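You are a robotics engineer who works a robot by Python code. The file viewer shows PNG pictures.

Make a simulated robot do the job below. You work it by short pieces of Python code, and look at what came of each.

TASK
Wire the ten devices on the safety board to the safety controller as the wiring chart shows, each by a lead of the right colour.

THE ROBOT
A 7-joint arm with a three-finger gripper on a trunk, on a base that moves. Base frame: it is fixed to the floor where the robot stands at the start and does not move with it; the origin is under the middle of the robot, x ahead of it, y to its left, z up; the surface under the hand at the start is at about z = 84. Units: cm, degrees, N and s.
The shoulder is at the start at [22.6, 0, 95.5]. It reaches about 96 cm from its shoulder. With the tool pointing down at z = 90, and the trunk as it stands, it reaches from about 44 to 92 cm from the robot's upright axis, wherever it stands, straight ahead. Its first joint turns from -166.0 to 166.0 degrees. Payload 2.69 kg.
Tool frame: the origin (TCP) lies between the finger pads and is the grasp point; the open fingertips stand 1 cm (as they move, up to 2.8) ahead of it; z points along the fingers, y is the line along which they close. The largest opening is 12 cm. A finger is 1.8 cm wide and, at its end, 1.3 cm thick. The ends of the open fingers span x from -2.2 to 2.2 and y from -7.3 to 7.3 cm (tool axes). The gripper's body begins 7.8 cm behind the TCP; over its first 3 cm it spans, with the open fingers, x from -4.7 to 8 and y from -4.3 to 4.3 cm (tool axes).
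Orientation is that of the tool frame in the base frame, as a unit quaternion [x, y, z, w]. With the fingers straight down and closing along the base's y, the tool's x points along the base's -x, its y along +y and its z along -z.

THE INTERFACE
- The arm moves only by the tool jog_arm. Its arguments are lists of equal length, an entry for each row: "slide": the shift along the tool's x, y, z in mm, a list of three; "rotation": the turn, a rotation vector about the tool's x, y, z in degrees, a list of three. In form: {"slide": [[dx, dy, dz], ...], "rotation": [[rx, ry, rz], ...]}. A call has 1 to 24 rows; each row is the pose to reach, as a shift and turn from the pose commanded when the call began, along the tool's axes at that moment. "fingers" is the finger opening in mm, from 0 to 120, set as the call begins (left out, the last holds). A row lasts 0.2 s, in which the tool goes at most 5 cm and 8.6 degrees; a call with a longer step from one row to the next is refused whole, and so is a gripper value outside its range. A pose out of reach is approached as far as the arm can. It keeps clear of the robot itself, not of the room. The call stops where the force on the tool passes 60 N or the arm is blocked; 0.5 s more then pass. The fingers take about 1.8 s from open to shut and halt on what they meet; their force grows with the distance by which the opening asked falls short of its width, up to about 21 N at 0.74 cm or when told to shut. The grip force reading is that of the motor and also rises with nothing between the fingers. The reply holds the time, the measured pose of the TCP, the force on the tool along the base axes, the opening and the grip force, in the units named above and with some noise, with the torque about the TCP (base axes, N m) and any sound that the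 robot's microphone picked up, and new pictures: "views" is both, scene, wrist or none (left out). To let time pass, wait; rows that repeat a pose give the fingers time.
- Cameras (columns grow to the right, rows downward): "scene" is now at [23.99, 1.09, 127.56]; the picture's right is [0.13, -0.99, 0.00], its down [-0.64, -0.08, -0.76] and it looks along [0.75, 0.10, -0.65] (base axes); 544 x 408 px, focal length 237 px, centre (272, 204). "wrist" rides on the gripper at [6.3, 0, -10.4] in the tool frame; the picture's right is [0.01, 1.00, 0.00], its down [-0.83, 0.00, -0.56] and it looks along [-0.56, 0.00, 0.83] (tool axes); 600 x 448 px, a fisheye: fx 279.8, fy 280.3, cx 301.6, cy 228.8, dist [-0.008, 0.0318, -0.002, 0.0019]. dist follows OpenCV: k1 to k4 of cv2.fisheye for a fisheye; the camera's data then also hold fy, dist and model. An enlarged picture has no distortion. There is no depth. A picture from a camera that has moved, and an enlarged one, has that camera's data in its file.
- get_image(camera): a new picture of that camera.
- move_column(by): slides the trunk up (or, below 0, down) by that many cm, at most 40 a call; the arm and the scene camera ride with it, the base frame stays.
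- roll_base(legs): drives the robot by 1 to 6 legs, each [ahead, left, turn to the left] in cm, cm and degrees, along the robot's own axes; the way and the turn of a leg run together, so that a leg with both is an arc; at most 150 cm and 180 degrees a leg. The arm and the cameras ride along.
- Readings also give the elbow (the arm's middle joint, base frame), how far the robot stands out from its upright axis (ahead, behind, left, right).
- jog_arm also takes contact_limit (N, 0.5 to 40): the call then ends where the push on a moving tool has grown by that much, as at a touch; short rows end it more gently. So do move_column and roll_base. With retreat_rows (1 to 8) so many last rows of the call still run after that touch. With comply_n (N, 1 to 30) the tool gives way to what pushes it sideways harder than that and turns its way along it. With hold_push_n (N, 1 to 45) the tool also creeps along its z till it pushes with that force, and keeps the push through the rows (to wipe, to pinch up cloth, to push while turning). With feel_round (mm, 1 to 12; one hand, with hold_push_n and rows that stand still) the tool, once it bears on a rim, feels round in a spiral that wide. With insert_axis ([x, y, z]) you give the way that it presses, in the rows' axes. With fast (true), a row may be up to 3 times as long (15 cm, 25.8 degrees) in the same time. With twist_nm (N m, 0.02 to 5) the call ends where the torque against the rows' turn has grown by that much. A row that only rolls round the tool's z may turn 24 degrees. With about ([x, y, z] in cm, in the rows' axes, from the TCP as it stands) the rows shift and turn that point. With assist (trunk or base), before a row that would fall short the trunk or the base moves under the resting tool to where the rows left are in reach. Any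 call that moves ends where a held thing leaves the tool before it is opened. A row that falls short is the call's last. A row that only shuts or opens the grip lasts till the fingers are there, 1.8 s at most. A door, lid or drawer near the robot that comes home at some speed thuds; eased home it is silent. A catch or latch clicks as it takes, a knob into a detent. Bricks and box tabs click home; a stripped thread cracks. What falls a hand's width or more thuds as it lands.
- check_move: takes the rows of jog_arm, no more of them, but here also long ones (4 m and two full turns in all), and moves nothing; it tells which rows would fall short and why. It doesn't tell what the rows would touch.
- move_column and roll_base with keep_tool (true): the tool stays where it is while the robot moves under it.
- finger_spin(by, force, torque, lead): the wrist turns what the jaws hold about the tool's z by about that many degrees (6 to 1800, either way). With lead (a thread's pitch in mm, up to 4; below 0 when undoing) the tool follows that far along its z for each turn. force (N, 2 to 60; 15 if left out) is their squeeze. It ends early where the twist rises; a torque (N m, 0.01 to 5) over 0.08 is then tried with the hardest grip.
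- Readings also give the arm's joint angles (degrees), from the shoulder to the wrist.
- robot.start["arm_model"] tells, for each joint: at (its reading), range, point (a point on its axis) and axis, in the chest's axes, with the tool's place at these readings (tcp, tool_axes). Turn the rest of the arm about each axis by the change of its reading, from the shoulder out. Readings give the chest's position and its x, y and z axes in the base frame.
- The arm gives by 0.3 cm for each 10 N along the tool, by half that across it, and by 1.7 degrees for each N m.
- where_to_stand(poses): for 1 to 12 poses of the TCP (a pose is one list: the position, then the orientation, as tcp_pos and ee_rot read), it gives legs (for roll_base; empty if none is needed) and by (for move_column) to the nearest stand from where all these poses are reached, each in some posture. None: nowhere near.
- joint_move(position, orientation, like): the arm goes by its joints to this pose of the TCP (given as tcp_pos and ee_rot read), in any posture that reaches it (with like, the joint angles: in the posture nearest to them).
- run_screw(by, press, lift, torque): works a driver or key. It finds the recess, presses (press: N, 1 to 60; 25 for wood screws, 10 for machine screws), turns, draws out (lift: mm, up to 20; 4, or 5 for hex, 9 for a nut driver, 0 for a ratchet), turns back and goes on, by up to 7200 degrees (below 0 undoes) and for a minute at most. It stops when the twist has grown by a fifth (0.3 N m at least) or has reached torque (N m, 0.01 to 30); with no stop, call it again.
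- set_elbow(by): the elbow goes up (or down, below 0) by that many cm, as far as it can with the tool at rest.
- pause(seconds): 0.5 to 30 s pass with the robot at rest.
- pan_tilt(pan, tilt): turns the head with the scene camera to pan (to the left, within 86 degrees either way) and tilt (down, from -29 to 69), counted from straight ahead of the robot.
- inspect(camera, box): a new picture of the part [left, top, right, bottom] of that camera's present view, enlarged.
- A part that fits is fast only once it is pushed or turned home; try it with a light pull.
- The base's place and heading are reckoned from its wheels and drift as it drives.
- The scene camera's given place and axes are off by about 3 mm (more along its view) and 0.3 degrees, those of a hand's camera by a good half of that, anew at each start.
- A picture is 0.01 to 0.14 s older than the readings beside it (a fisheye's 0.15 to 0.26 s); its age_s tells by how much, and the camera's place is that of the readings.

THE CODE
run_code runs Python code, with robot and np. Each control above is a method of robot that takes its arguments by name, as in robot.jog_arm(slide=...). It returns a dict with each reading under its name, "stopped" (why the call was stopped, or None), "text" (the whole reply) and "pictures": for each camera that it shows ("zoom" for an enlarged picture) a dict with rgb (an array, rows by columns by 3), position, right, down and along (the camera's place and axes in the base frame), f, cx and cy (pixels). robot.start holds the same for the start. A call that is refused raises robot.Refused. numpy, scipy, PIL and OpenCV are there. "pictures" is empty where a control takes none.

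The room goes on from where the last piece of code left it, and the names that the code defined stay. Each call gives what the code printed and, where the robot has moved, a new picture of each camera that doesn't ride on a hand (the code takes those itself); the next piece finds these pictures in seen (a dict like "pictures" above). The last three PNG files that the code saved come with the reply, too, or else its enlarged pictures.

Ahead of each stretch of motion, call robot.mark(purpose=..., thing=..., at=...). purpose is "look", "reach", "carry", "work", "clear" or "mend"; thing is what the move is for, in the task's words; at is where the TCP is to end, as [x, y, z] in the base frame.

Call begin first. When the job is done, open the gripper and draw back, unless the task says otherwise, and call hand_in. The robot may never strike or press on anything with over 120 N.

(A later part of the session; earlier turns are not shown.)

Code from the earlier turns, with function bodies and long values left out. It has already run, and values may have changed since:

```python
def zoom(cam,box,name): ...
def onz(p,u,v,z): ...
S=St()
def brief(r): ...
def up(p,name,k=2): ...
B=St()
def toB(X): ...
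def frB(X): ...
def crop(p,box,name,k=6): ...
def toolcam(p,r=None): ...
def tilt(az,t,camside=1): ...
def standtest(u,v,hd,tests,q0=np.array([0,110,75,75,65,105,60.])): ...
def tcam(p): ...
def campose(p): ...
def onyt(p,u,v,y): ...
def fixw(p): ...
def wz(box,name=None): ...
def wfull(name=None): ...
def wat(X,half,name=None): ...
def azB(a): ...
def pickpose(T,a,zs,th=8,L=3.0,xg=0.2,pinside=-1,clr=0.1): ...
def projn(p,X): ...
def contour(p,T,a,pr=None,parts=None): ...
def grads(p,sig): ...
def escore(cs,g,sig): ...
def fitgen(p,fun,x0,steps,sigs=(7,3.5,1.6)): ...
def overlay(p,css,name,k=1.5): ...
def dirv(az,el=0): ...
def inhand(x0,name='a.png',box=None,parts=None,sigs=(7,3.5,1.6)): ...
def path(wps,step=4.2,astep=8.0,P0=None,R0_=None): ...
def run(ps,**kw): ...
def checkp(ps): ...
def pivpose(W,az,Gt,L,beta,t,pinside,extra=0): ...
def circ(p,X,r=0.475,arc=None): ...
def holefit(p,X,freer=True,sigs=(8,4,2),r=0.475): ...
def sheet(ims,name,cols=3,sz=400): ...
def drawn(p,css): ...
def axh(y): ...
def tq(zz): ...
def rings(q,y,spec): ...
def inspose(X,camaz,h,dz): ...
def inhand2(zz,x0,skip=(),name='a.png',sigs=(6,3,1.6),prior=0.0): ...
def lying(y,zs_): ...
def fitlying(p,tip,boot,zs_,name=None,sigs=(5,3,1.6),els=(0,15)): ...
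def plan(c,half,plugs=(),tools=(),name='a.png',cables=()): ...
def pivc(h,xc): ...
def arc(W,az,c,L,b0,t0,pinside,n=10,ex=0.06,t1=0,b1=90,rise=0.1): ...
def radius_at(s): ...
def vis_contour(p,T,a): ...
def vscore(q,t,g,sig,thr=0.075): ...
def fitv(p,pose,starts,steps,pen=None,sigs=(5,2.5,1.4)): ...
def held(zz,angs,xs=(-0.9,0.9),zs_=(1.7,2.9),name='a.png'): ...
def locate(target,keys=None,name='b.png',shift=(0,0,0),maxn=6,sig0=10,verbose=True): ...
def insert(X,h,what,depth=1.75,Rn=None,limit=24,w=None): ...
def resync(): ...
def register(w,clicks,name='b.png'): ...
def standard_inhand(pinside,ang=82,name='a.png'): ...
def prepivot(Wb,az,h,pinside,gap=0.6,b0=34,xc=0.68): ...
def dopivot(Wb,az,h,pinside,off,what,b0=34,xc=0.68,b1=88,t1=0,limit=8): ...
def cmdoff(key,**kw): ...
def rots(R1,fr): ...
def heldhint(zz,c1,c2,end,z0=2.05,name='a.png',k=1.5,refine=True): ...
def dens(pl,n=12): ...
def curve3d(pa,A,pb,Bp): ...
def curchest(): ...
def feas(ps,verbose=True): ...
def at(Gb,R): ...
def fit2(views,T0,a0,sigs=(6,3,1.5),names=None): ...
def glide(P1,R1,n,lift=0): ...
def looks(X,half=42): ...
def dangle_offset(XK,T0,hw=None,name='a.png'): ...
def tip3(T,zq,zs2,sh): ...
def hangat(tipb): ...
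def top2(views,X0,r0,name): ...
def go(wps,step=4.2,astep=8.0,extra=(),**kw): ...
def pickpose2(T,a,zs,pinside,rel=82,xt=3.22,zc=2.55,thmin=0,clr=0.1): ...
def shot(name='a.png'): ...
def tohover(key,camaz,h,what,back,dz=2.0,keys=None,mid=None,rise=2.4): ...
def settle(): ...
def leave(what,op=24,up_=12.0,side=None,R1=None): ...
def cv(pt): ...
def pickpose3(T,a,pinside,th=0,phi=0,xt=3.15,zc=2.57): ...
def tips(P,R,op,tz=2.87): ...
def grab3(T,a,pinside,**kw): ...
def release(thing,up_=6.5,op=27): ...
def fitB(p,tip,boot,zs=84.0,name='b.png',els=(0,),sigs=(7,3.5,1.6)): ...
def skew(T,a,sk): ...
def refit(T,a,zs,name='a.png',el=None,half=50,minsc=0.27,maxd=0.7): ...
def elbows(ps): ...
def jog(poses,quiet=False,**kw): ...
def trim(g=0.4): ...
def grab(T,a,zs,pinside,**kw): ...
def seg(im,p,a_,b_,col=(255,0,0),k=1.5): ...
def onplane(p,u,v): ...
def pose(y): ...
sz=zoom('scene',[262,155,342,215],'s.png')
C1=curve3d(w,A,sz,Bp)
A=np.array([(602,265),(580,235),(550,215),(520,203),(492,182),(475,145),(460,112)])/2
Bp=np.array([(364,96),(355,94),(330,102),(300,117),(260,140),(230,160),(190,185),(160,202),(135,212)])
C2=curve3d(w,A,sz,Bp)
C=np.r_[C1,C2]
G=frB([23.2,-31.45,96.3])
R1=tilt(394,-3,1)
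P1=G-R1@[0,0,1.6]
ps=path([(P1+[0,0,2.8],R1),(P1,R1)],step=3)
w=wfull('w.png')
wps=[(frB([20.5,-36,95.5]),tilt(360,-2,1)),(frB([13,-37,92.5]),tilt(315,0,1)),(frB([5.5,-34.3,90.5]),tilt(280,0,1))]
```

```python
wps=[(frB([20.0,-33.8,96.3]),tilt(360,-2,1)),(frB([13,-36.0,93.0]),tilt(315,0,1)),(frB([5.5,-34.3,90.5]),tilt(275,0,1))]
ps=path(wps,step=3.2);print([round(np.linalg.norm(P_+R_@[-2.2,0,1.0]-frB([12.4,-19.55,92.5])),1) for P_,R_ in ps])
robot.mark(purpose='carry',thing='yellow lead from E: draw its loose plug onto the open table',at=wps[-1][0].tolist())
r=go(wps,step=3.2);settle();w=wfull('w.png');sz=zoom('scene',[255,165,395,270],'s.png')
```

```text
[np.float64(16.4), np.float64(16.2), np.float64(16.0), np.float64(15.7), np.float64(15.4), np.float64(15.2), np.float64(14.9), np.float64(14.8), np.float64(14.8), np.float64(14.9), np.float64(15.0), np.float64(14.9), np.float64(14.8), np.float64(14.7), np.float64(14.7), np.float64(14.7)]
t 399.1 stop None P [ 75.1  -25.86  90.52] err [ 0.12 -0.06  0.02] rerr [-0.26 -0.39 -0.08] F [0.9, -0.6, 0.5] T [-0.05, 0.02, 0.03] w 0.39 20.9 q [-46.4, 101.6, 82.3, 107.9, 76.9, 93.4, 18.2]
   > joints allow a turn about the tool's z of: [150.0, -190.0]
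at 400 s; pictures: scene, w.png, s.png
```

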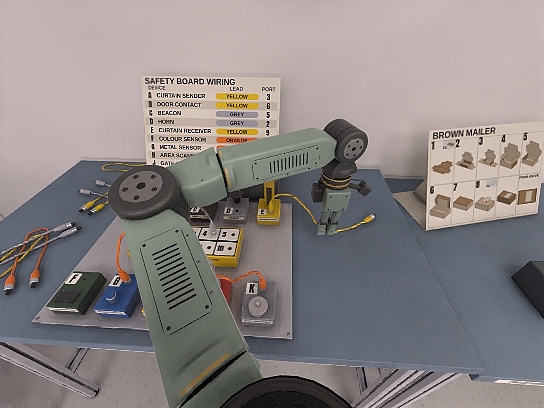

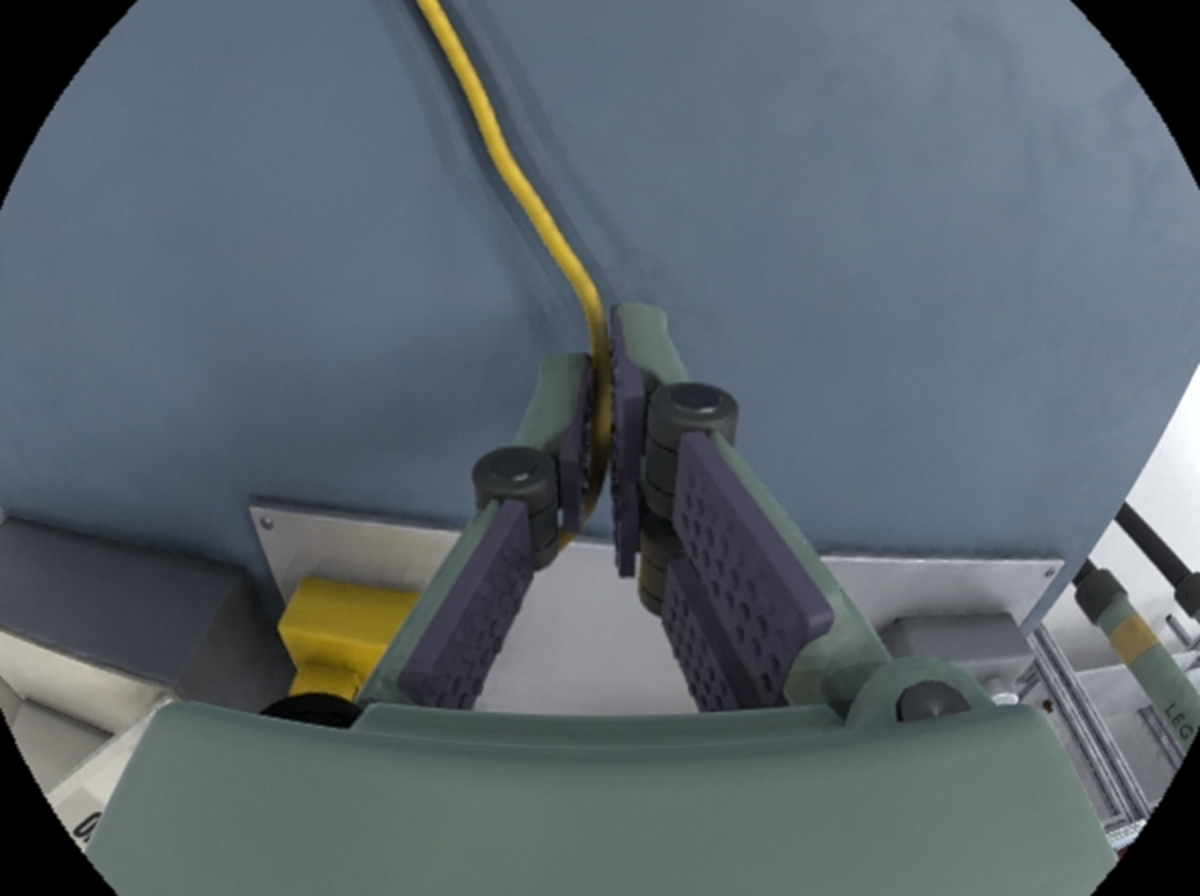

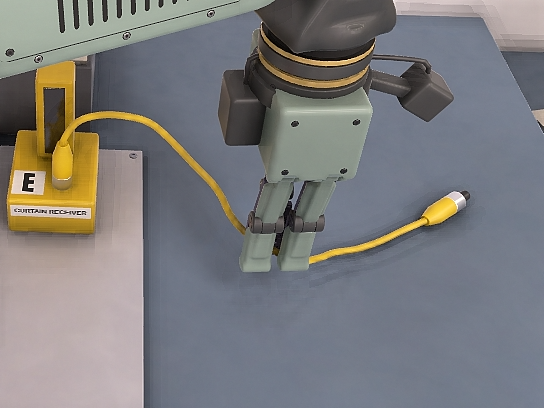

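```python
robot.mark(purpose='clear',thing='yellow lead from E: its cable',at=(S.P+[0,0,5]).tolist())
r=jog([(S.P-[0,0,0.3],S.R)],fingers=30,quiet=True)
r=go([(S.P+B.R@[0.6,-1.5,3.0],S.R),(S.P+B.R@[2,-6,6],tilt(300,0,1))],step=3)
settle();w=wfull('w.png');sz=zoom('scene',[255,165,395,270],'s.png')
```

```text
t 403.1 stop None P [ 75.94 -32.17  96.26] err [ 0.07 -0.11  0.06] rerr [ 0.03 -0.16 -0.02] F [1.0, 1.9, -0.2] T [0.06, -0.05, -0.02] w 3.04 0.3 q [-35.8, 108.2, 81.4, 96.3, 71.0, 96.2, -7.3]
   > joints allow a turn about the tool's z of: [180.0, -170.0]
at 404 s; pictures: scene, w.png, s.png
```

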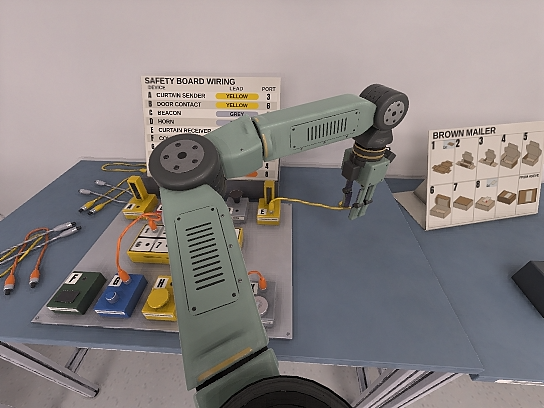

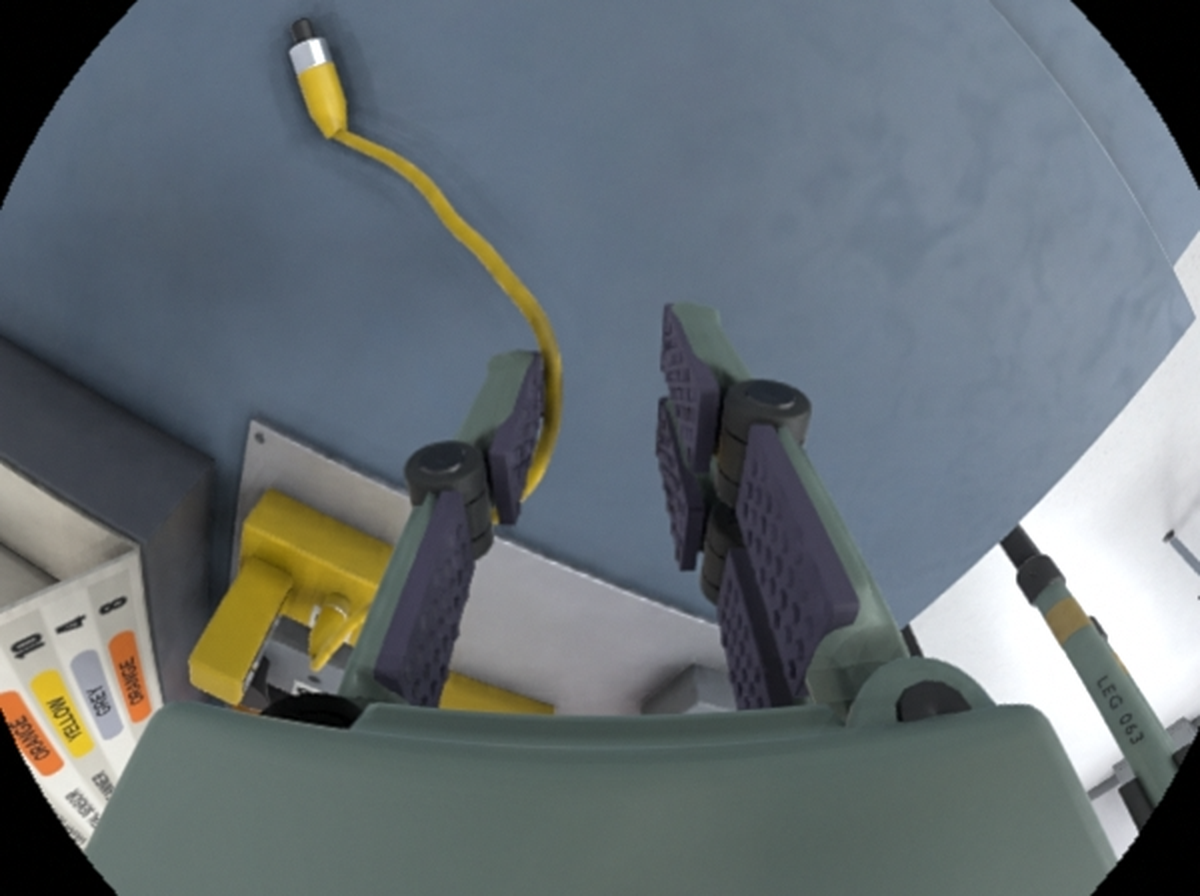

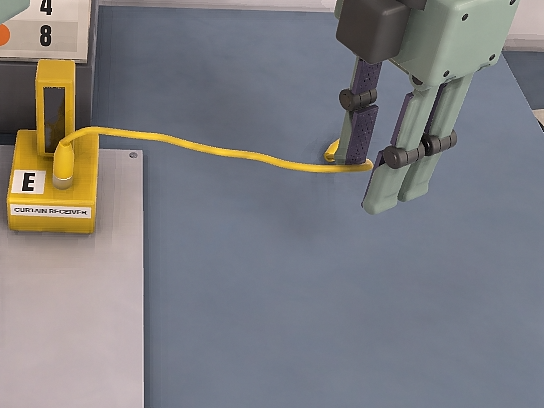

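```python
Eb=np.array([12.4,-19.55])
def onray(d,z,az=-125): return frB([*(Eb+d*dirv(az)[:2]),z])
robot.mark(purpose='reach',thing='yellow lead from E: slide along its cable to the loose plug',at=onray(36,87.2).tolist())
wps=[(frB([5.0,-38.3,93.0]),tilt(280,0,1)),(onray(20.3,88.3),tilt(250,0,1))]
r=go(wps,step=3,fingers=11)
r=go([(onray(28.5,87.6),tilt(250,-3,1))],step=2.1,contact_limit=4.5)
settle();brief(S.last);w=wfull('w.png');sz=zoom('scene',[255,180,415,300],'s.png')
```

```text
t 405.7 stop None P [ 69.93 -26.78  88.26] err [-0.05  0.02 -0.04] rerr [-0.04 -0.16  0.19] F [0.6, -0.3, 0.5] T [-0.01, 0.03, 0.0] w 1.15 0.1 q [-46.5, 98.7, 81.9, 116.9, 78.8, 93.2, 34.3]
   > joints allow a turn about the tool's z of: [140.0, -210.0]
t 409.8 stop None P [ 64.15 -32.61  87.48] err [ 0.01 -0.05 -0.12] rerr [ 0.16 -0.26  0.25] F [-0.9, 0.0, 0.0] T [0.0, -0.02, -0.03] w 1.15 0.1 q [-39.1, 98.4, 82.1, 120.8, 77.9, 89.8, 23.1]
   > joints allow a turn about the tool's z of: [150.0, -200.0]
t 410.3 stop None P [ 64.17 -32.59  87.48] err [ 0.03 -0.03 -0.12] rerr [ 0.16 -0.26  0.25] F [0.3, -0.5, 1.6] T [0.02, -0.01, 0.02] w 1.15 0.0 q [-39.2, 98.4, 82.1, 120.7, 77.9, 89.8, 23.2]
   > mean force: [-0.12, 0.12, 0.38]
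at 410 s; pictures: scene, w.png, s.png
```

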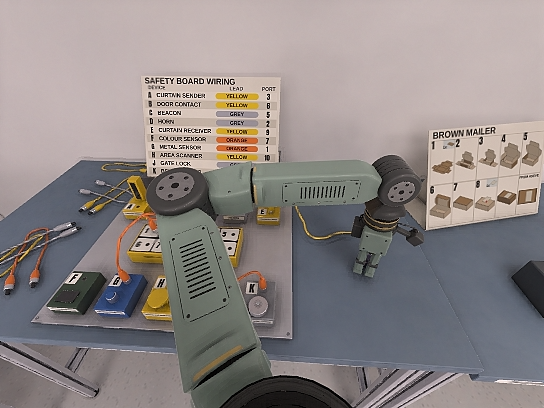

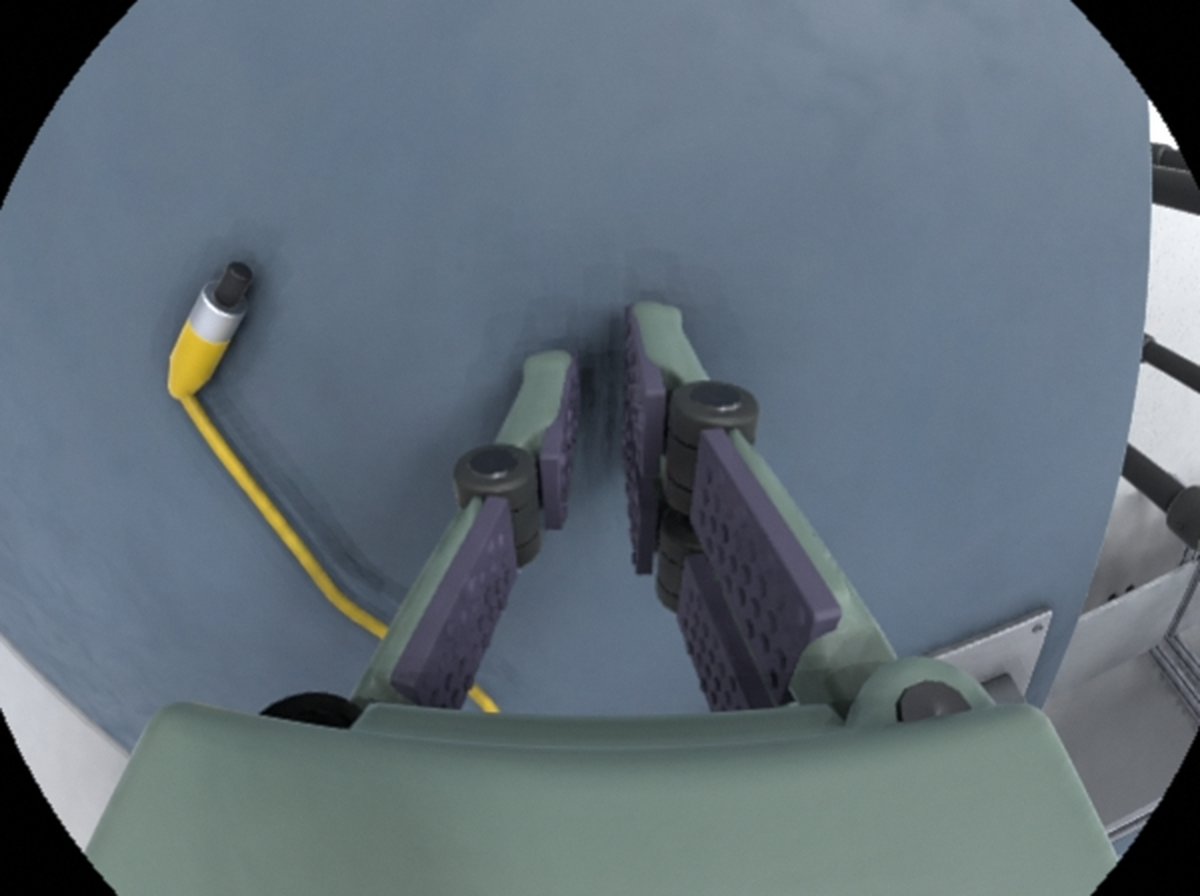

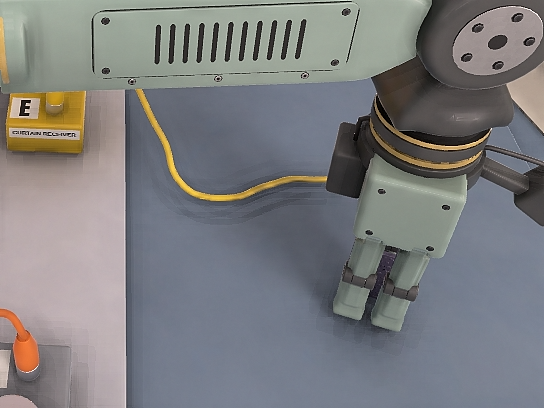

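```python
z=wz([60,115,160,215],'z.png')
t_=projn(z,np.array([onz(w,240/2,270/2,84.75),onz(w,181/2,390/2,84.75)]))
T2,a2=fitlying(z,t_[0],t_[1],84.0,'b.png',sigs=(8,4,2.5,1.6),els=(0,))
P,R=pickpose2(T2,a2,84.0,-1,zc=2.4,xt=3.15);az1=azB(R[:,0])%360;print(az1)
az1=az1+360 if az1<140 else az1
wps=[(S.P+B.R@[3,-0.5,3.5],tilt(250+(az1-250)*0.3,0,1)),(P+[0,0,4.5]+B.R@[-2,0.3,0],tilt(250+(az1-250)*0.8,5,1)),(P+[0,0,2.6],R)]
print(checkp(path(wps)+[(P,R)]))
for pt in[(425,230),(393,193)]: print('sign',toB(onz(seen['scene'],*pt,84)))
print('camera',toB(P+R@[10,0,-12]))
```

```text
tip [  4.31 -49.83  84.75] boot [  8.98 -47.77  84.75] az -156.1 el 0.0 score 0.331
pick: tilt 8.0 finger clearance 0.1 tip in tool [-3.13  0.    2.89]
23.865597454178257
every row is in reach
sign [ 11.67 -64.9   84.  ]
sign [ 29.2  -61.38  84.  ]
camera [ 18.1  -43.73  97.67]
at 410 s; pictures: scene, z.png, b.png
```

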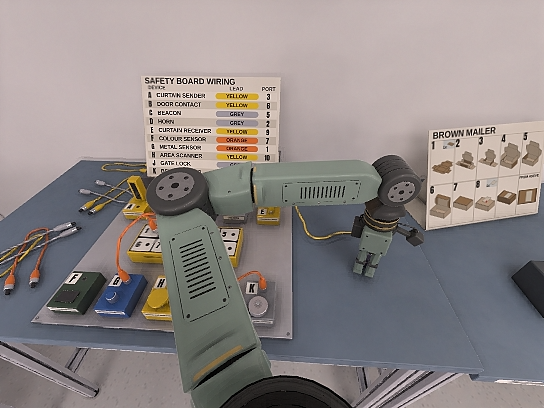

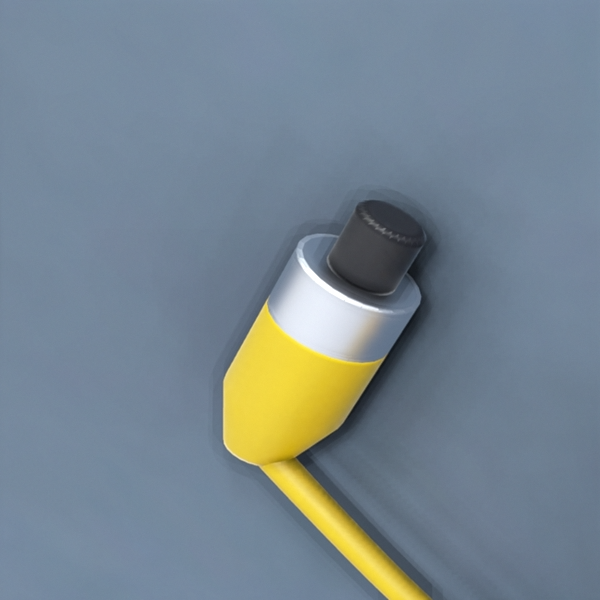

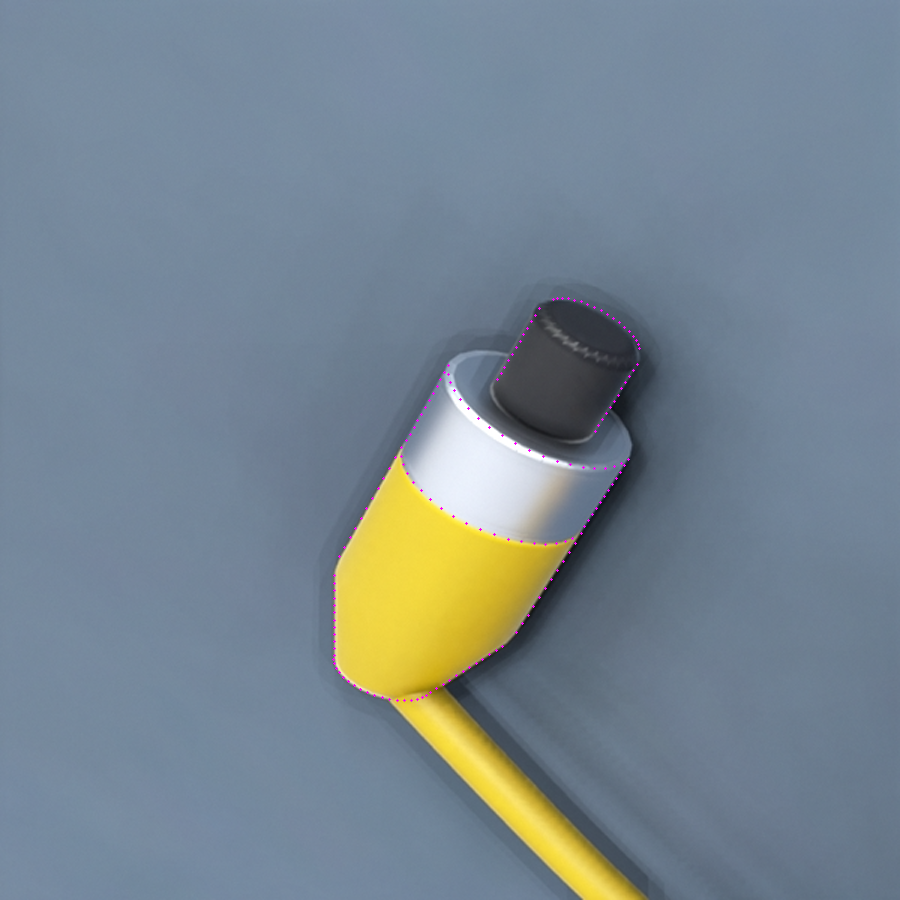

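```python
PK=dict(zc=2.35,xt=3.15,rel=85)
P,R=pickpose2(T2,a2,84.0,-1,**PK)
wps=[(S.P+B.R@[3,-0.5,3.5],tilt(250+(az1-250)*0.3,0,1)),(P+[0,0,4.5]+B.R@[-2,0.3,0],tilt(250+(az1-250)*0.8,4,1)),(P+[0,0,2.6],R)]
robot.mark(purpose='reach',thing='yellow lead from E, loose plug',at=P.tolist())
r=go(wps,extra=[(P,R)],fingers=24)
settle();w=wfull('w.png');T2,a2=refit(T2,a2,84.0,el=0)
```

```text
pick: tilt 5.0 finger clearance 0.1 tip in tool [-3.15 -0.    2.62]
t 414.2 stop None P [ 74.38 -40.1   89.76] err [ 0.09 -0.02  0.08] rerr [ 0.15 -0.13  0.05] F [-0.2, 0.4, 0.8] T [0.04, 0.01, -0.03] w 2.44 0.0 q [-23.8, 110.4, 95.9, 89.9, 64.8, 84.4, -91.7]
   > joints allow a turn about the tool's z of: [260.0, -80.0]
refit tip [  4.41 -49.81  84.75] az -155.9 el 0 score 0.311 moved [0.1  0.02 0.  ]
at 415 s; pictures: scene, w.png, a.png
```

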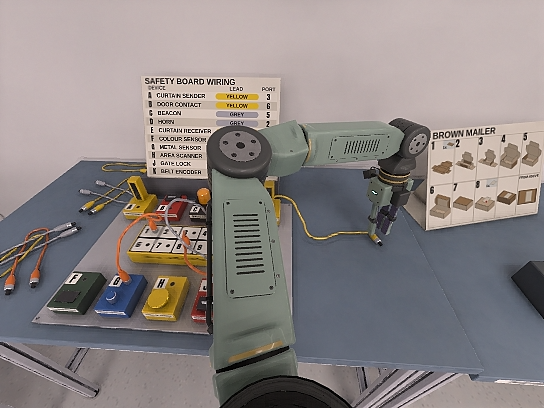

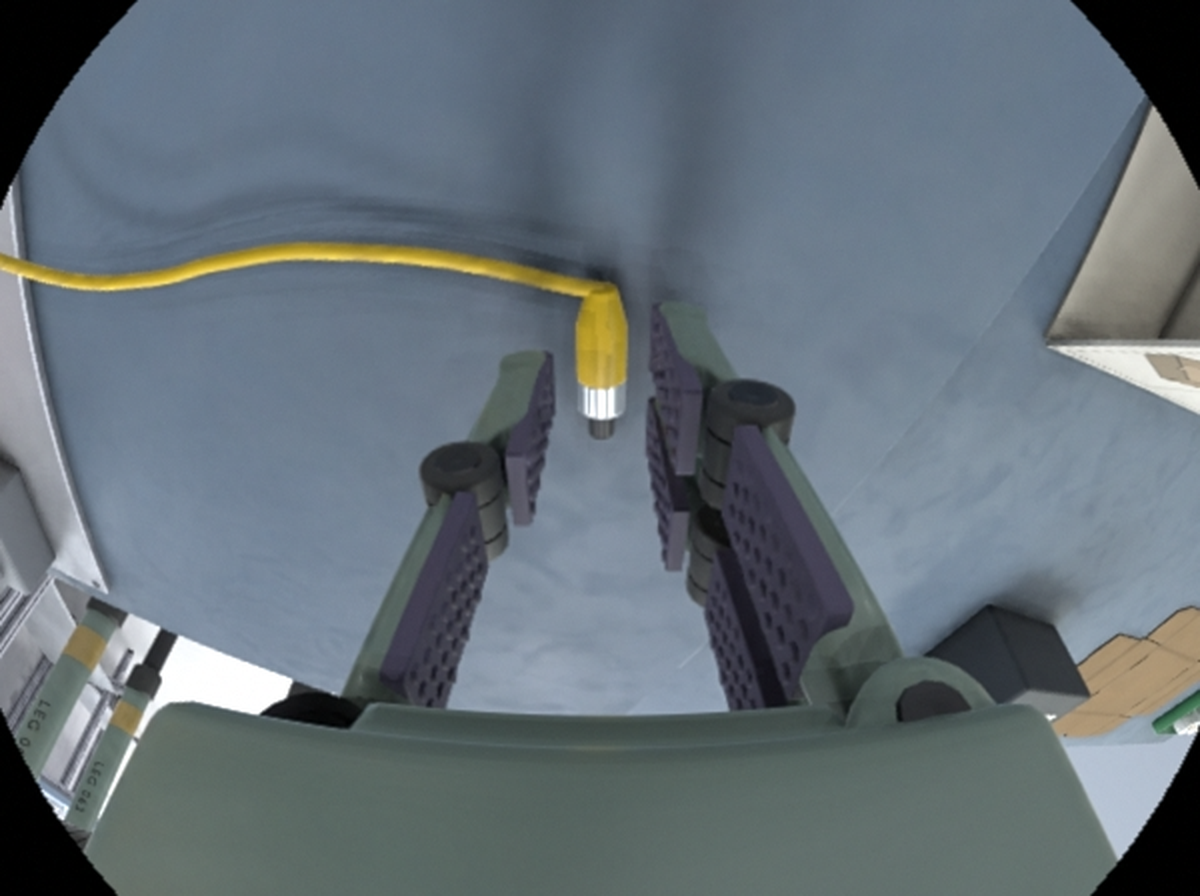

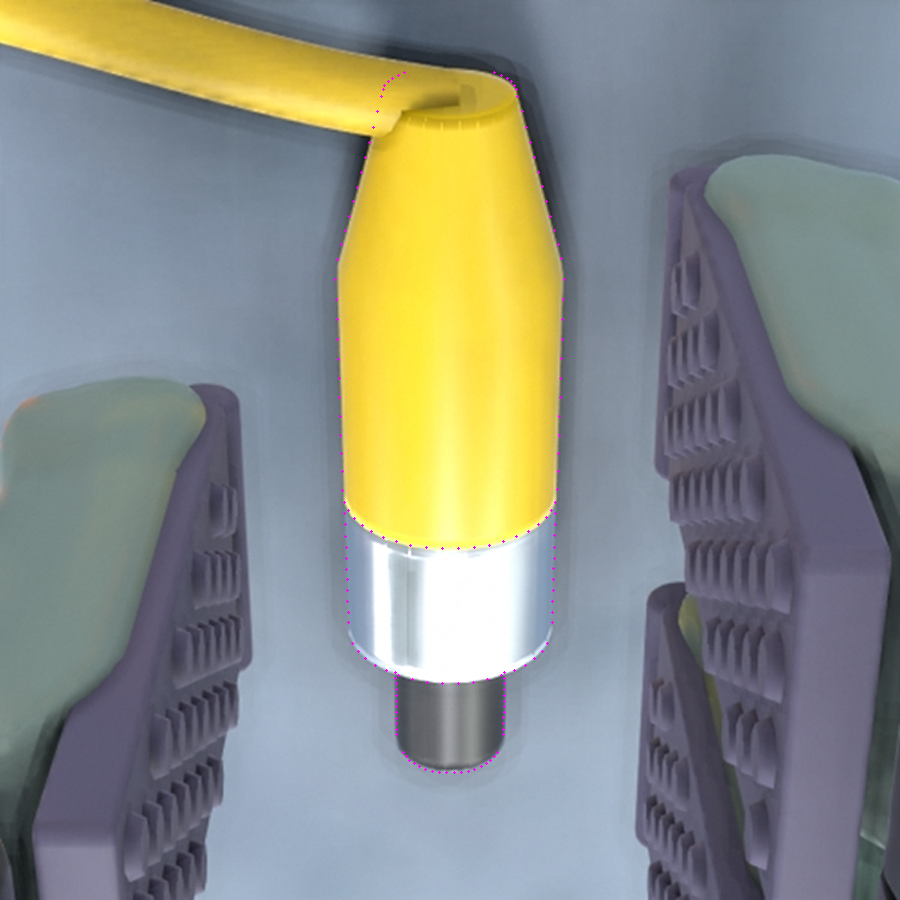

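```python
h=grab(T2,a2,84.0,-1,**PK)
settle();h,zz=standard_inhand(-1,ang=85,name='a.png')
if h[2]+ (h[0]+0.68)/np.tan(np.radians(-h[3]))>2.62: raise RuntimeError('shallow')
Wb=[-0.5,-12.17,87.87];Pp,Rp=prepivot(Wb,90,h,-1)
wps=[(S.P+[0,0,2.0]+B.R@[-2.5,1.5,0],tilt(375,4,1)),(frB([-3,-36,91]),tilt(325,0,1)),(frB([-2.5,-23,92.2]),tilt(285,-14,1)),(Pp,Rp)]
print(elbows(path(wps)))
robot.mark(purpose='carry',thing='yellow lead from E, second plug',at=Pp.tolist())
r=go(wps)
settle();h,zz=standard_inhand(-1,ang=85,name='a.png');off=cmdoff('10',keys=['10','5','D']);w=wfull('w.png')
```

```text
pick: tilt 5.0 finger clearance 0.1 tip in tool [-3.15 -0.    2.62]
grip 1.49 4.6 z err 0.02891221129826249
held: tip [-3.44  0.    2.74] angle [-84.82  -0.08] G3 [-0.45  0.01  2.47] score 0.831
[-30.59  10.79  97.92]
t 421.1 stop None P [72.57 -5.54 91.62] err [-0.03 -0.11  0.02] rerr [-0.06 -0.14  0.33] F [-0.2, -0.1, -0.4] T [0.01, 0.01, -0.05] w 1.49 6.5 q [-83.8, 79.1, 68.4, 113.5, 67.6, 97.1, 51.5]
   > joints allow a turn about the tool's z of: [120.0, -190.0]
held: tip [-3.35  0.01  2.65] angle [-84.06   0.43] G3 [-0.36 -0.01  2.34] score 0.799
   10 [-0.04 -0.    0.  ] 0.457 0.4 True
   5 [-0.1  -0.01  0.  ] 0.437 0.22 False
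   D [-0.02  0.03  0.  ] 0.458 0.5 True
offset of 10 [-0.04 -0.    0.01] from ['10', 'D']
commanded offset [-0.11  0.11 -0.06]
at 422 s; pictures: scene, a.png, b.png, w.png
```

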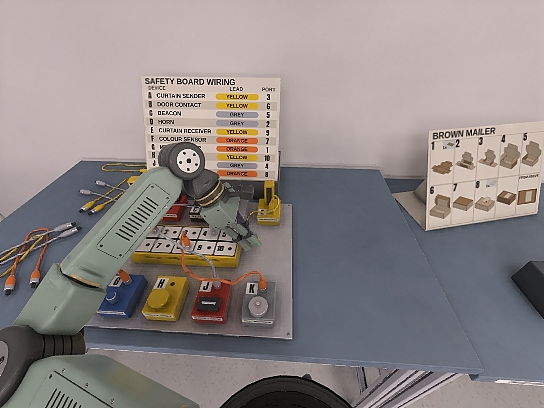

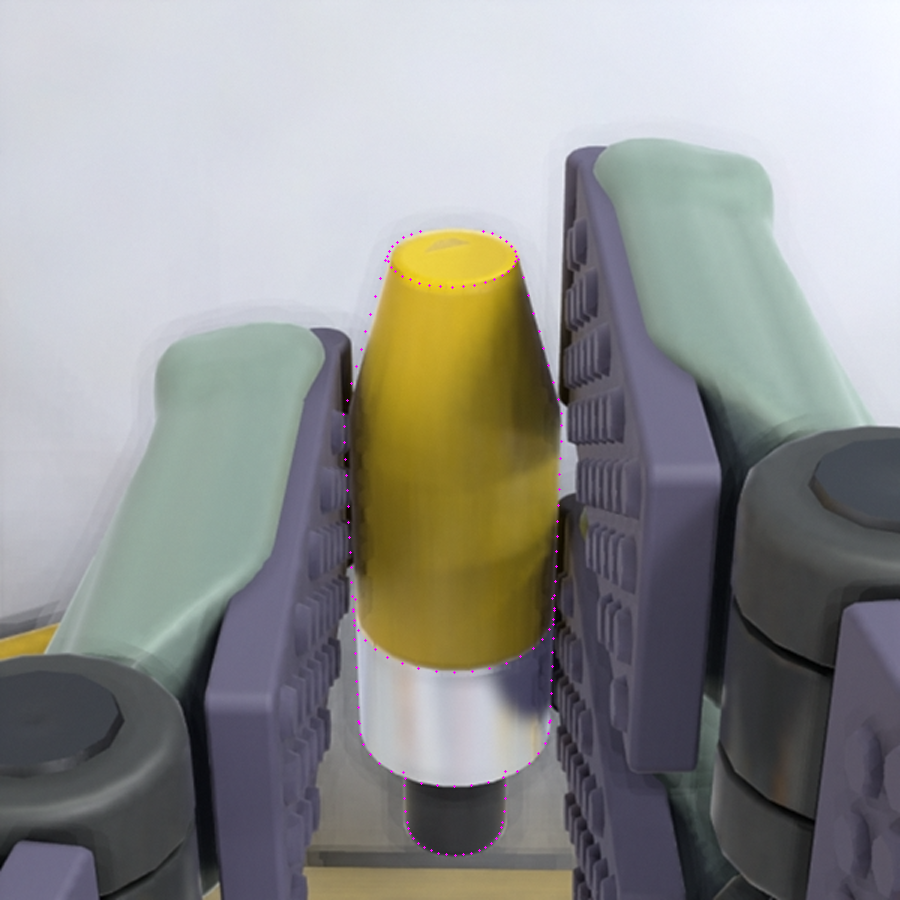

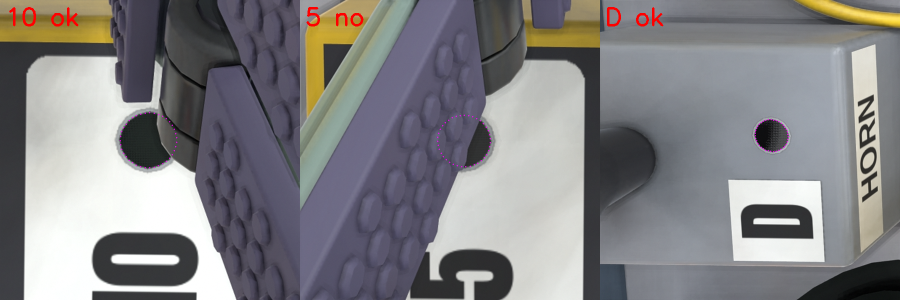

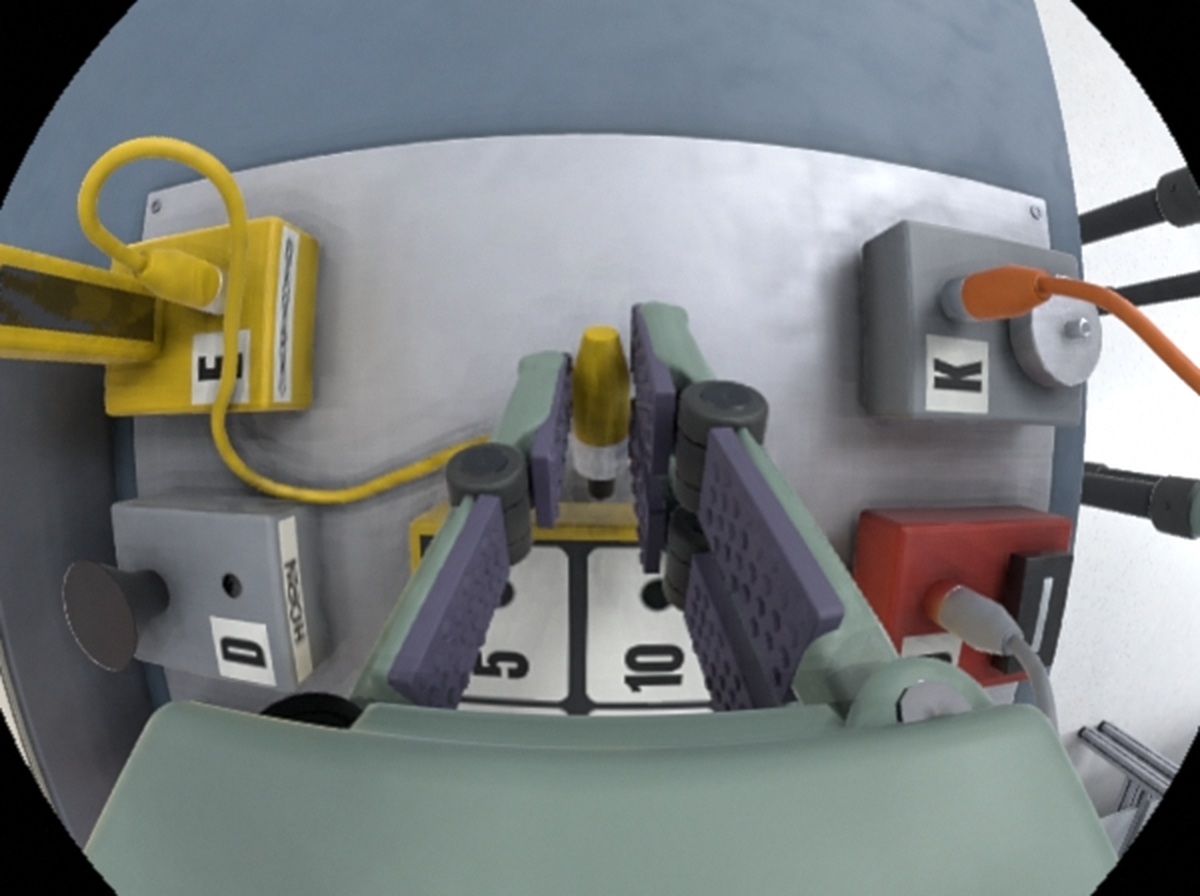

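```python
sz=zoom('scene',[225,205,295,258],'s.png');print(toB(onz(w,480/2,440/2,84.73)),toB(onz(w,330/2,495/2,84.73)),toB(S.P+S.R@[1.7,0,2.2]),toB(S.P+S.R@h[:3]))
```

```text
[  3.78 -14.42  84.73] [  9.73 -12.34  84.73] [ -0.5  -17.24  90.49] [ -0.51 -13.03  87.66]
at 422 s; pictures: s.png
```

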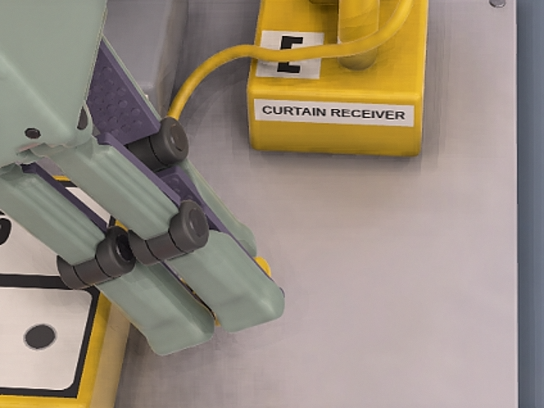

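```python
h=np.array([-3.38,0.01,2.68,-84.4,0])
r=dopivot(Wb,90,h,-1,off,'yellow lead from E, second plug',b1=86)
settle();zz=shot('a.png');w=wfull('w.png');sz=zoom('scene',[215,195,295,255],'s.png')
```

```text
t 424.2 stop None P [72.74 -3.92 93.09] err [-0.01  0.1   0.08] rerr [-0.04 -0.48 -0.04] F [-0.6, -1.0, 1.1] T [-0.11, 0.0, 0.02] w 1.49 6.1 q [-79.9, 101.0, 75.4, 118.4, 73.6, 97.0, 44.8]
   > joints allow a turn about the tool's z of: [130.0, -100.0]
at 425 s; pictures: scene, a.png, w.png, s.png
```

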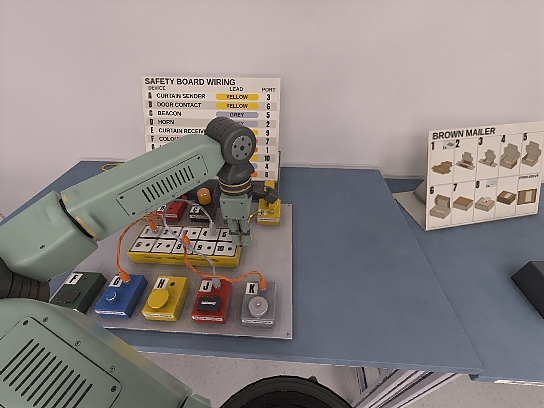

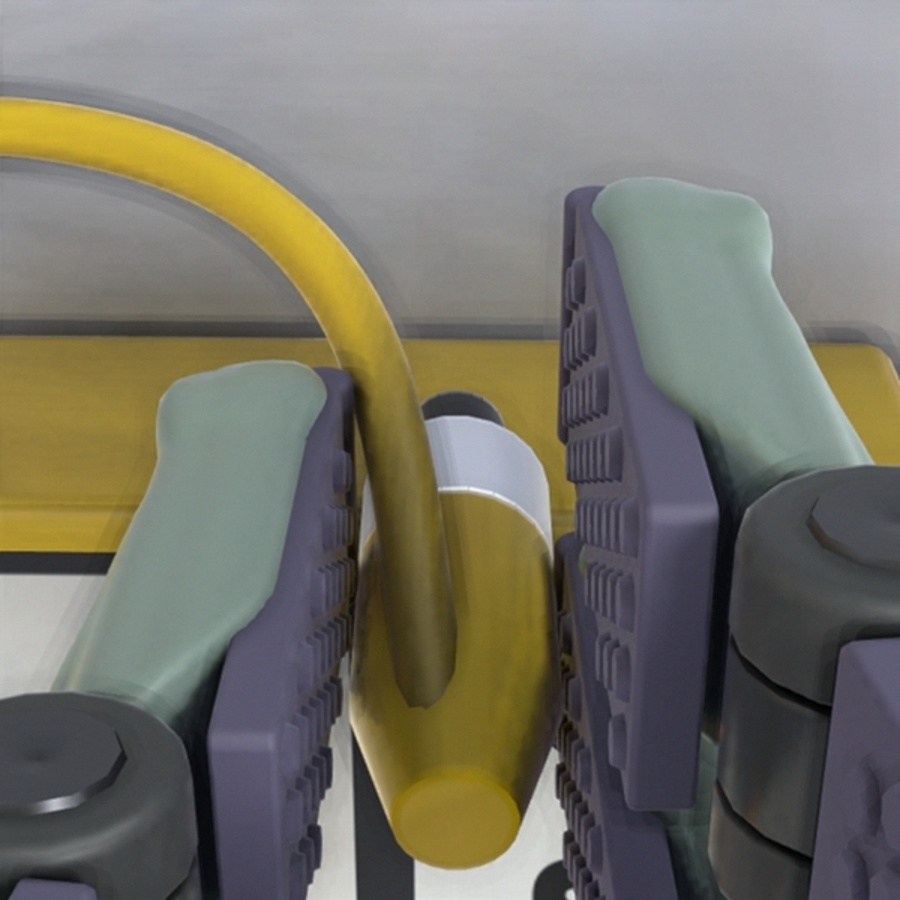

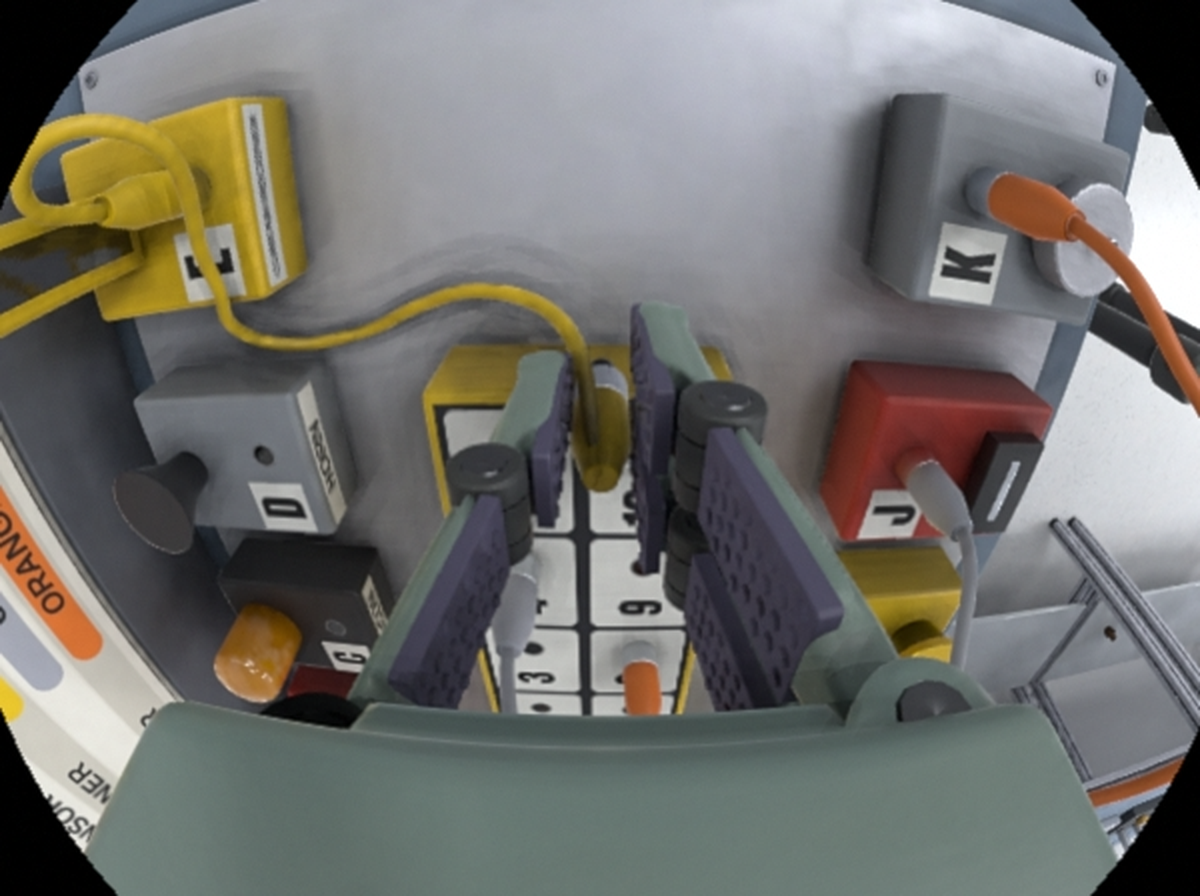

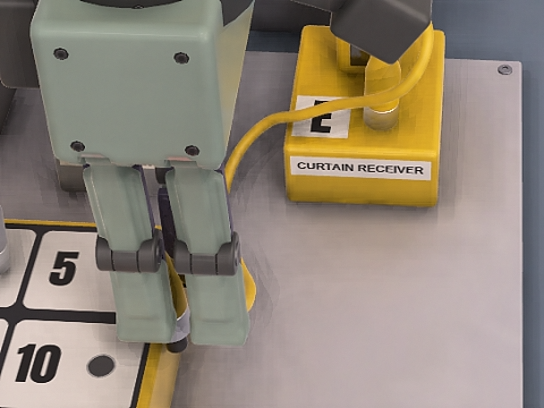

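```python
h=heldhint(zz,416,486,775,z0=2.15,name='c.png')
X9,zz=tohover('9',315,h,'yellow lead from E, second plug to port 9',B.R@[0,-1,0],keys=['9','10','5','3','7'],rise=2.7,dz=2.2)
sz=zoom('scene',[170,185,300,282],'s.png');zz=shot('a.png')
```

```text
hint fit [-0.85  0.02  2.09  5.13  0.  ] [-1.32  1.81 -0.51 -0.47]
held: tip [-0.64  0.02  5.13] angle [4.73 0.07] G3 [-0.89  0.01  2.14]
t 427.4 stop None P [73.56  3.35 96.15] err [ 0.15 -0.06  0.17] rerr [ 0.07 -0.2   0.26] F [0.0, -0.3, 1.0] T [-0.03, -0.03, -0.01] w 1.49 18.6 q [-85.7, 108.9, 77.5, 111.5, 69.2, 98.6, 12.0]
   > joints allow a turn about the tool's z of: [160.0, -30.0]
   9 [0.   0.18 0.  ] 0.452 0.33 False
   10 [-0.03  0.19  0.  ] 0.463 0.45 True
   5 [-0.05  0.18  0.  ] 0.46 0.5 True
   3 [-0.02  0.15  0.  ] 0.461 0.46 True
   7 [0.02 0.14 0.  ] 0.454 0.44 True
offset of 9 [-0.03  0.19 -0.04] from ['10', '5', '3', '7']
at 428 s; pictures: scene, w.png, s.png, a.png
```

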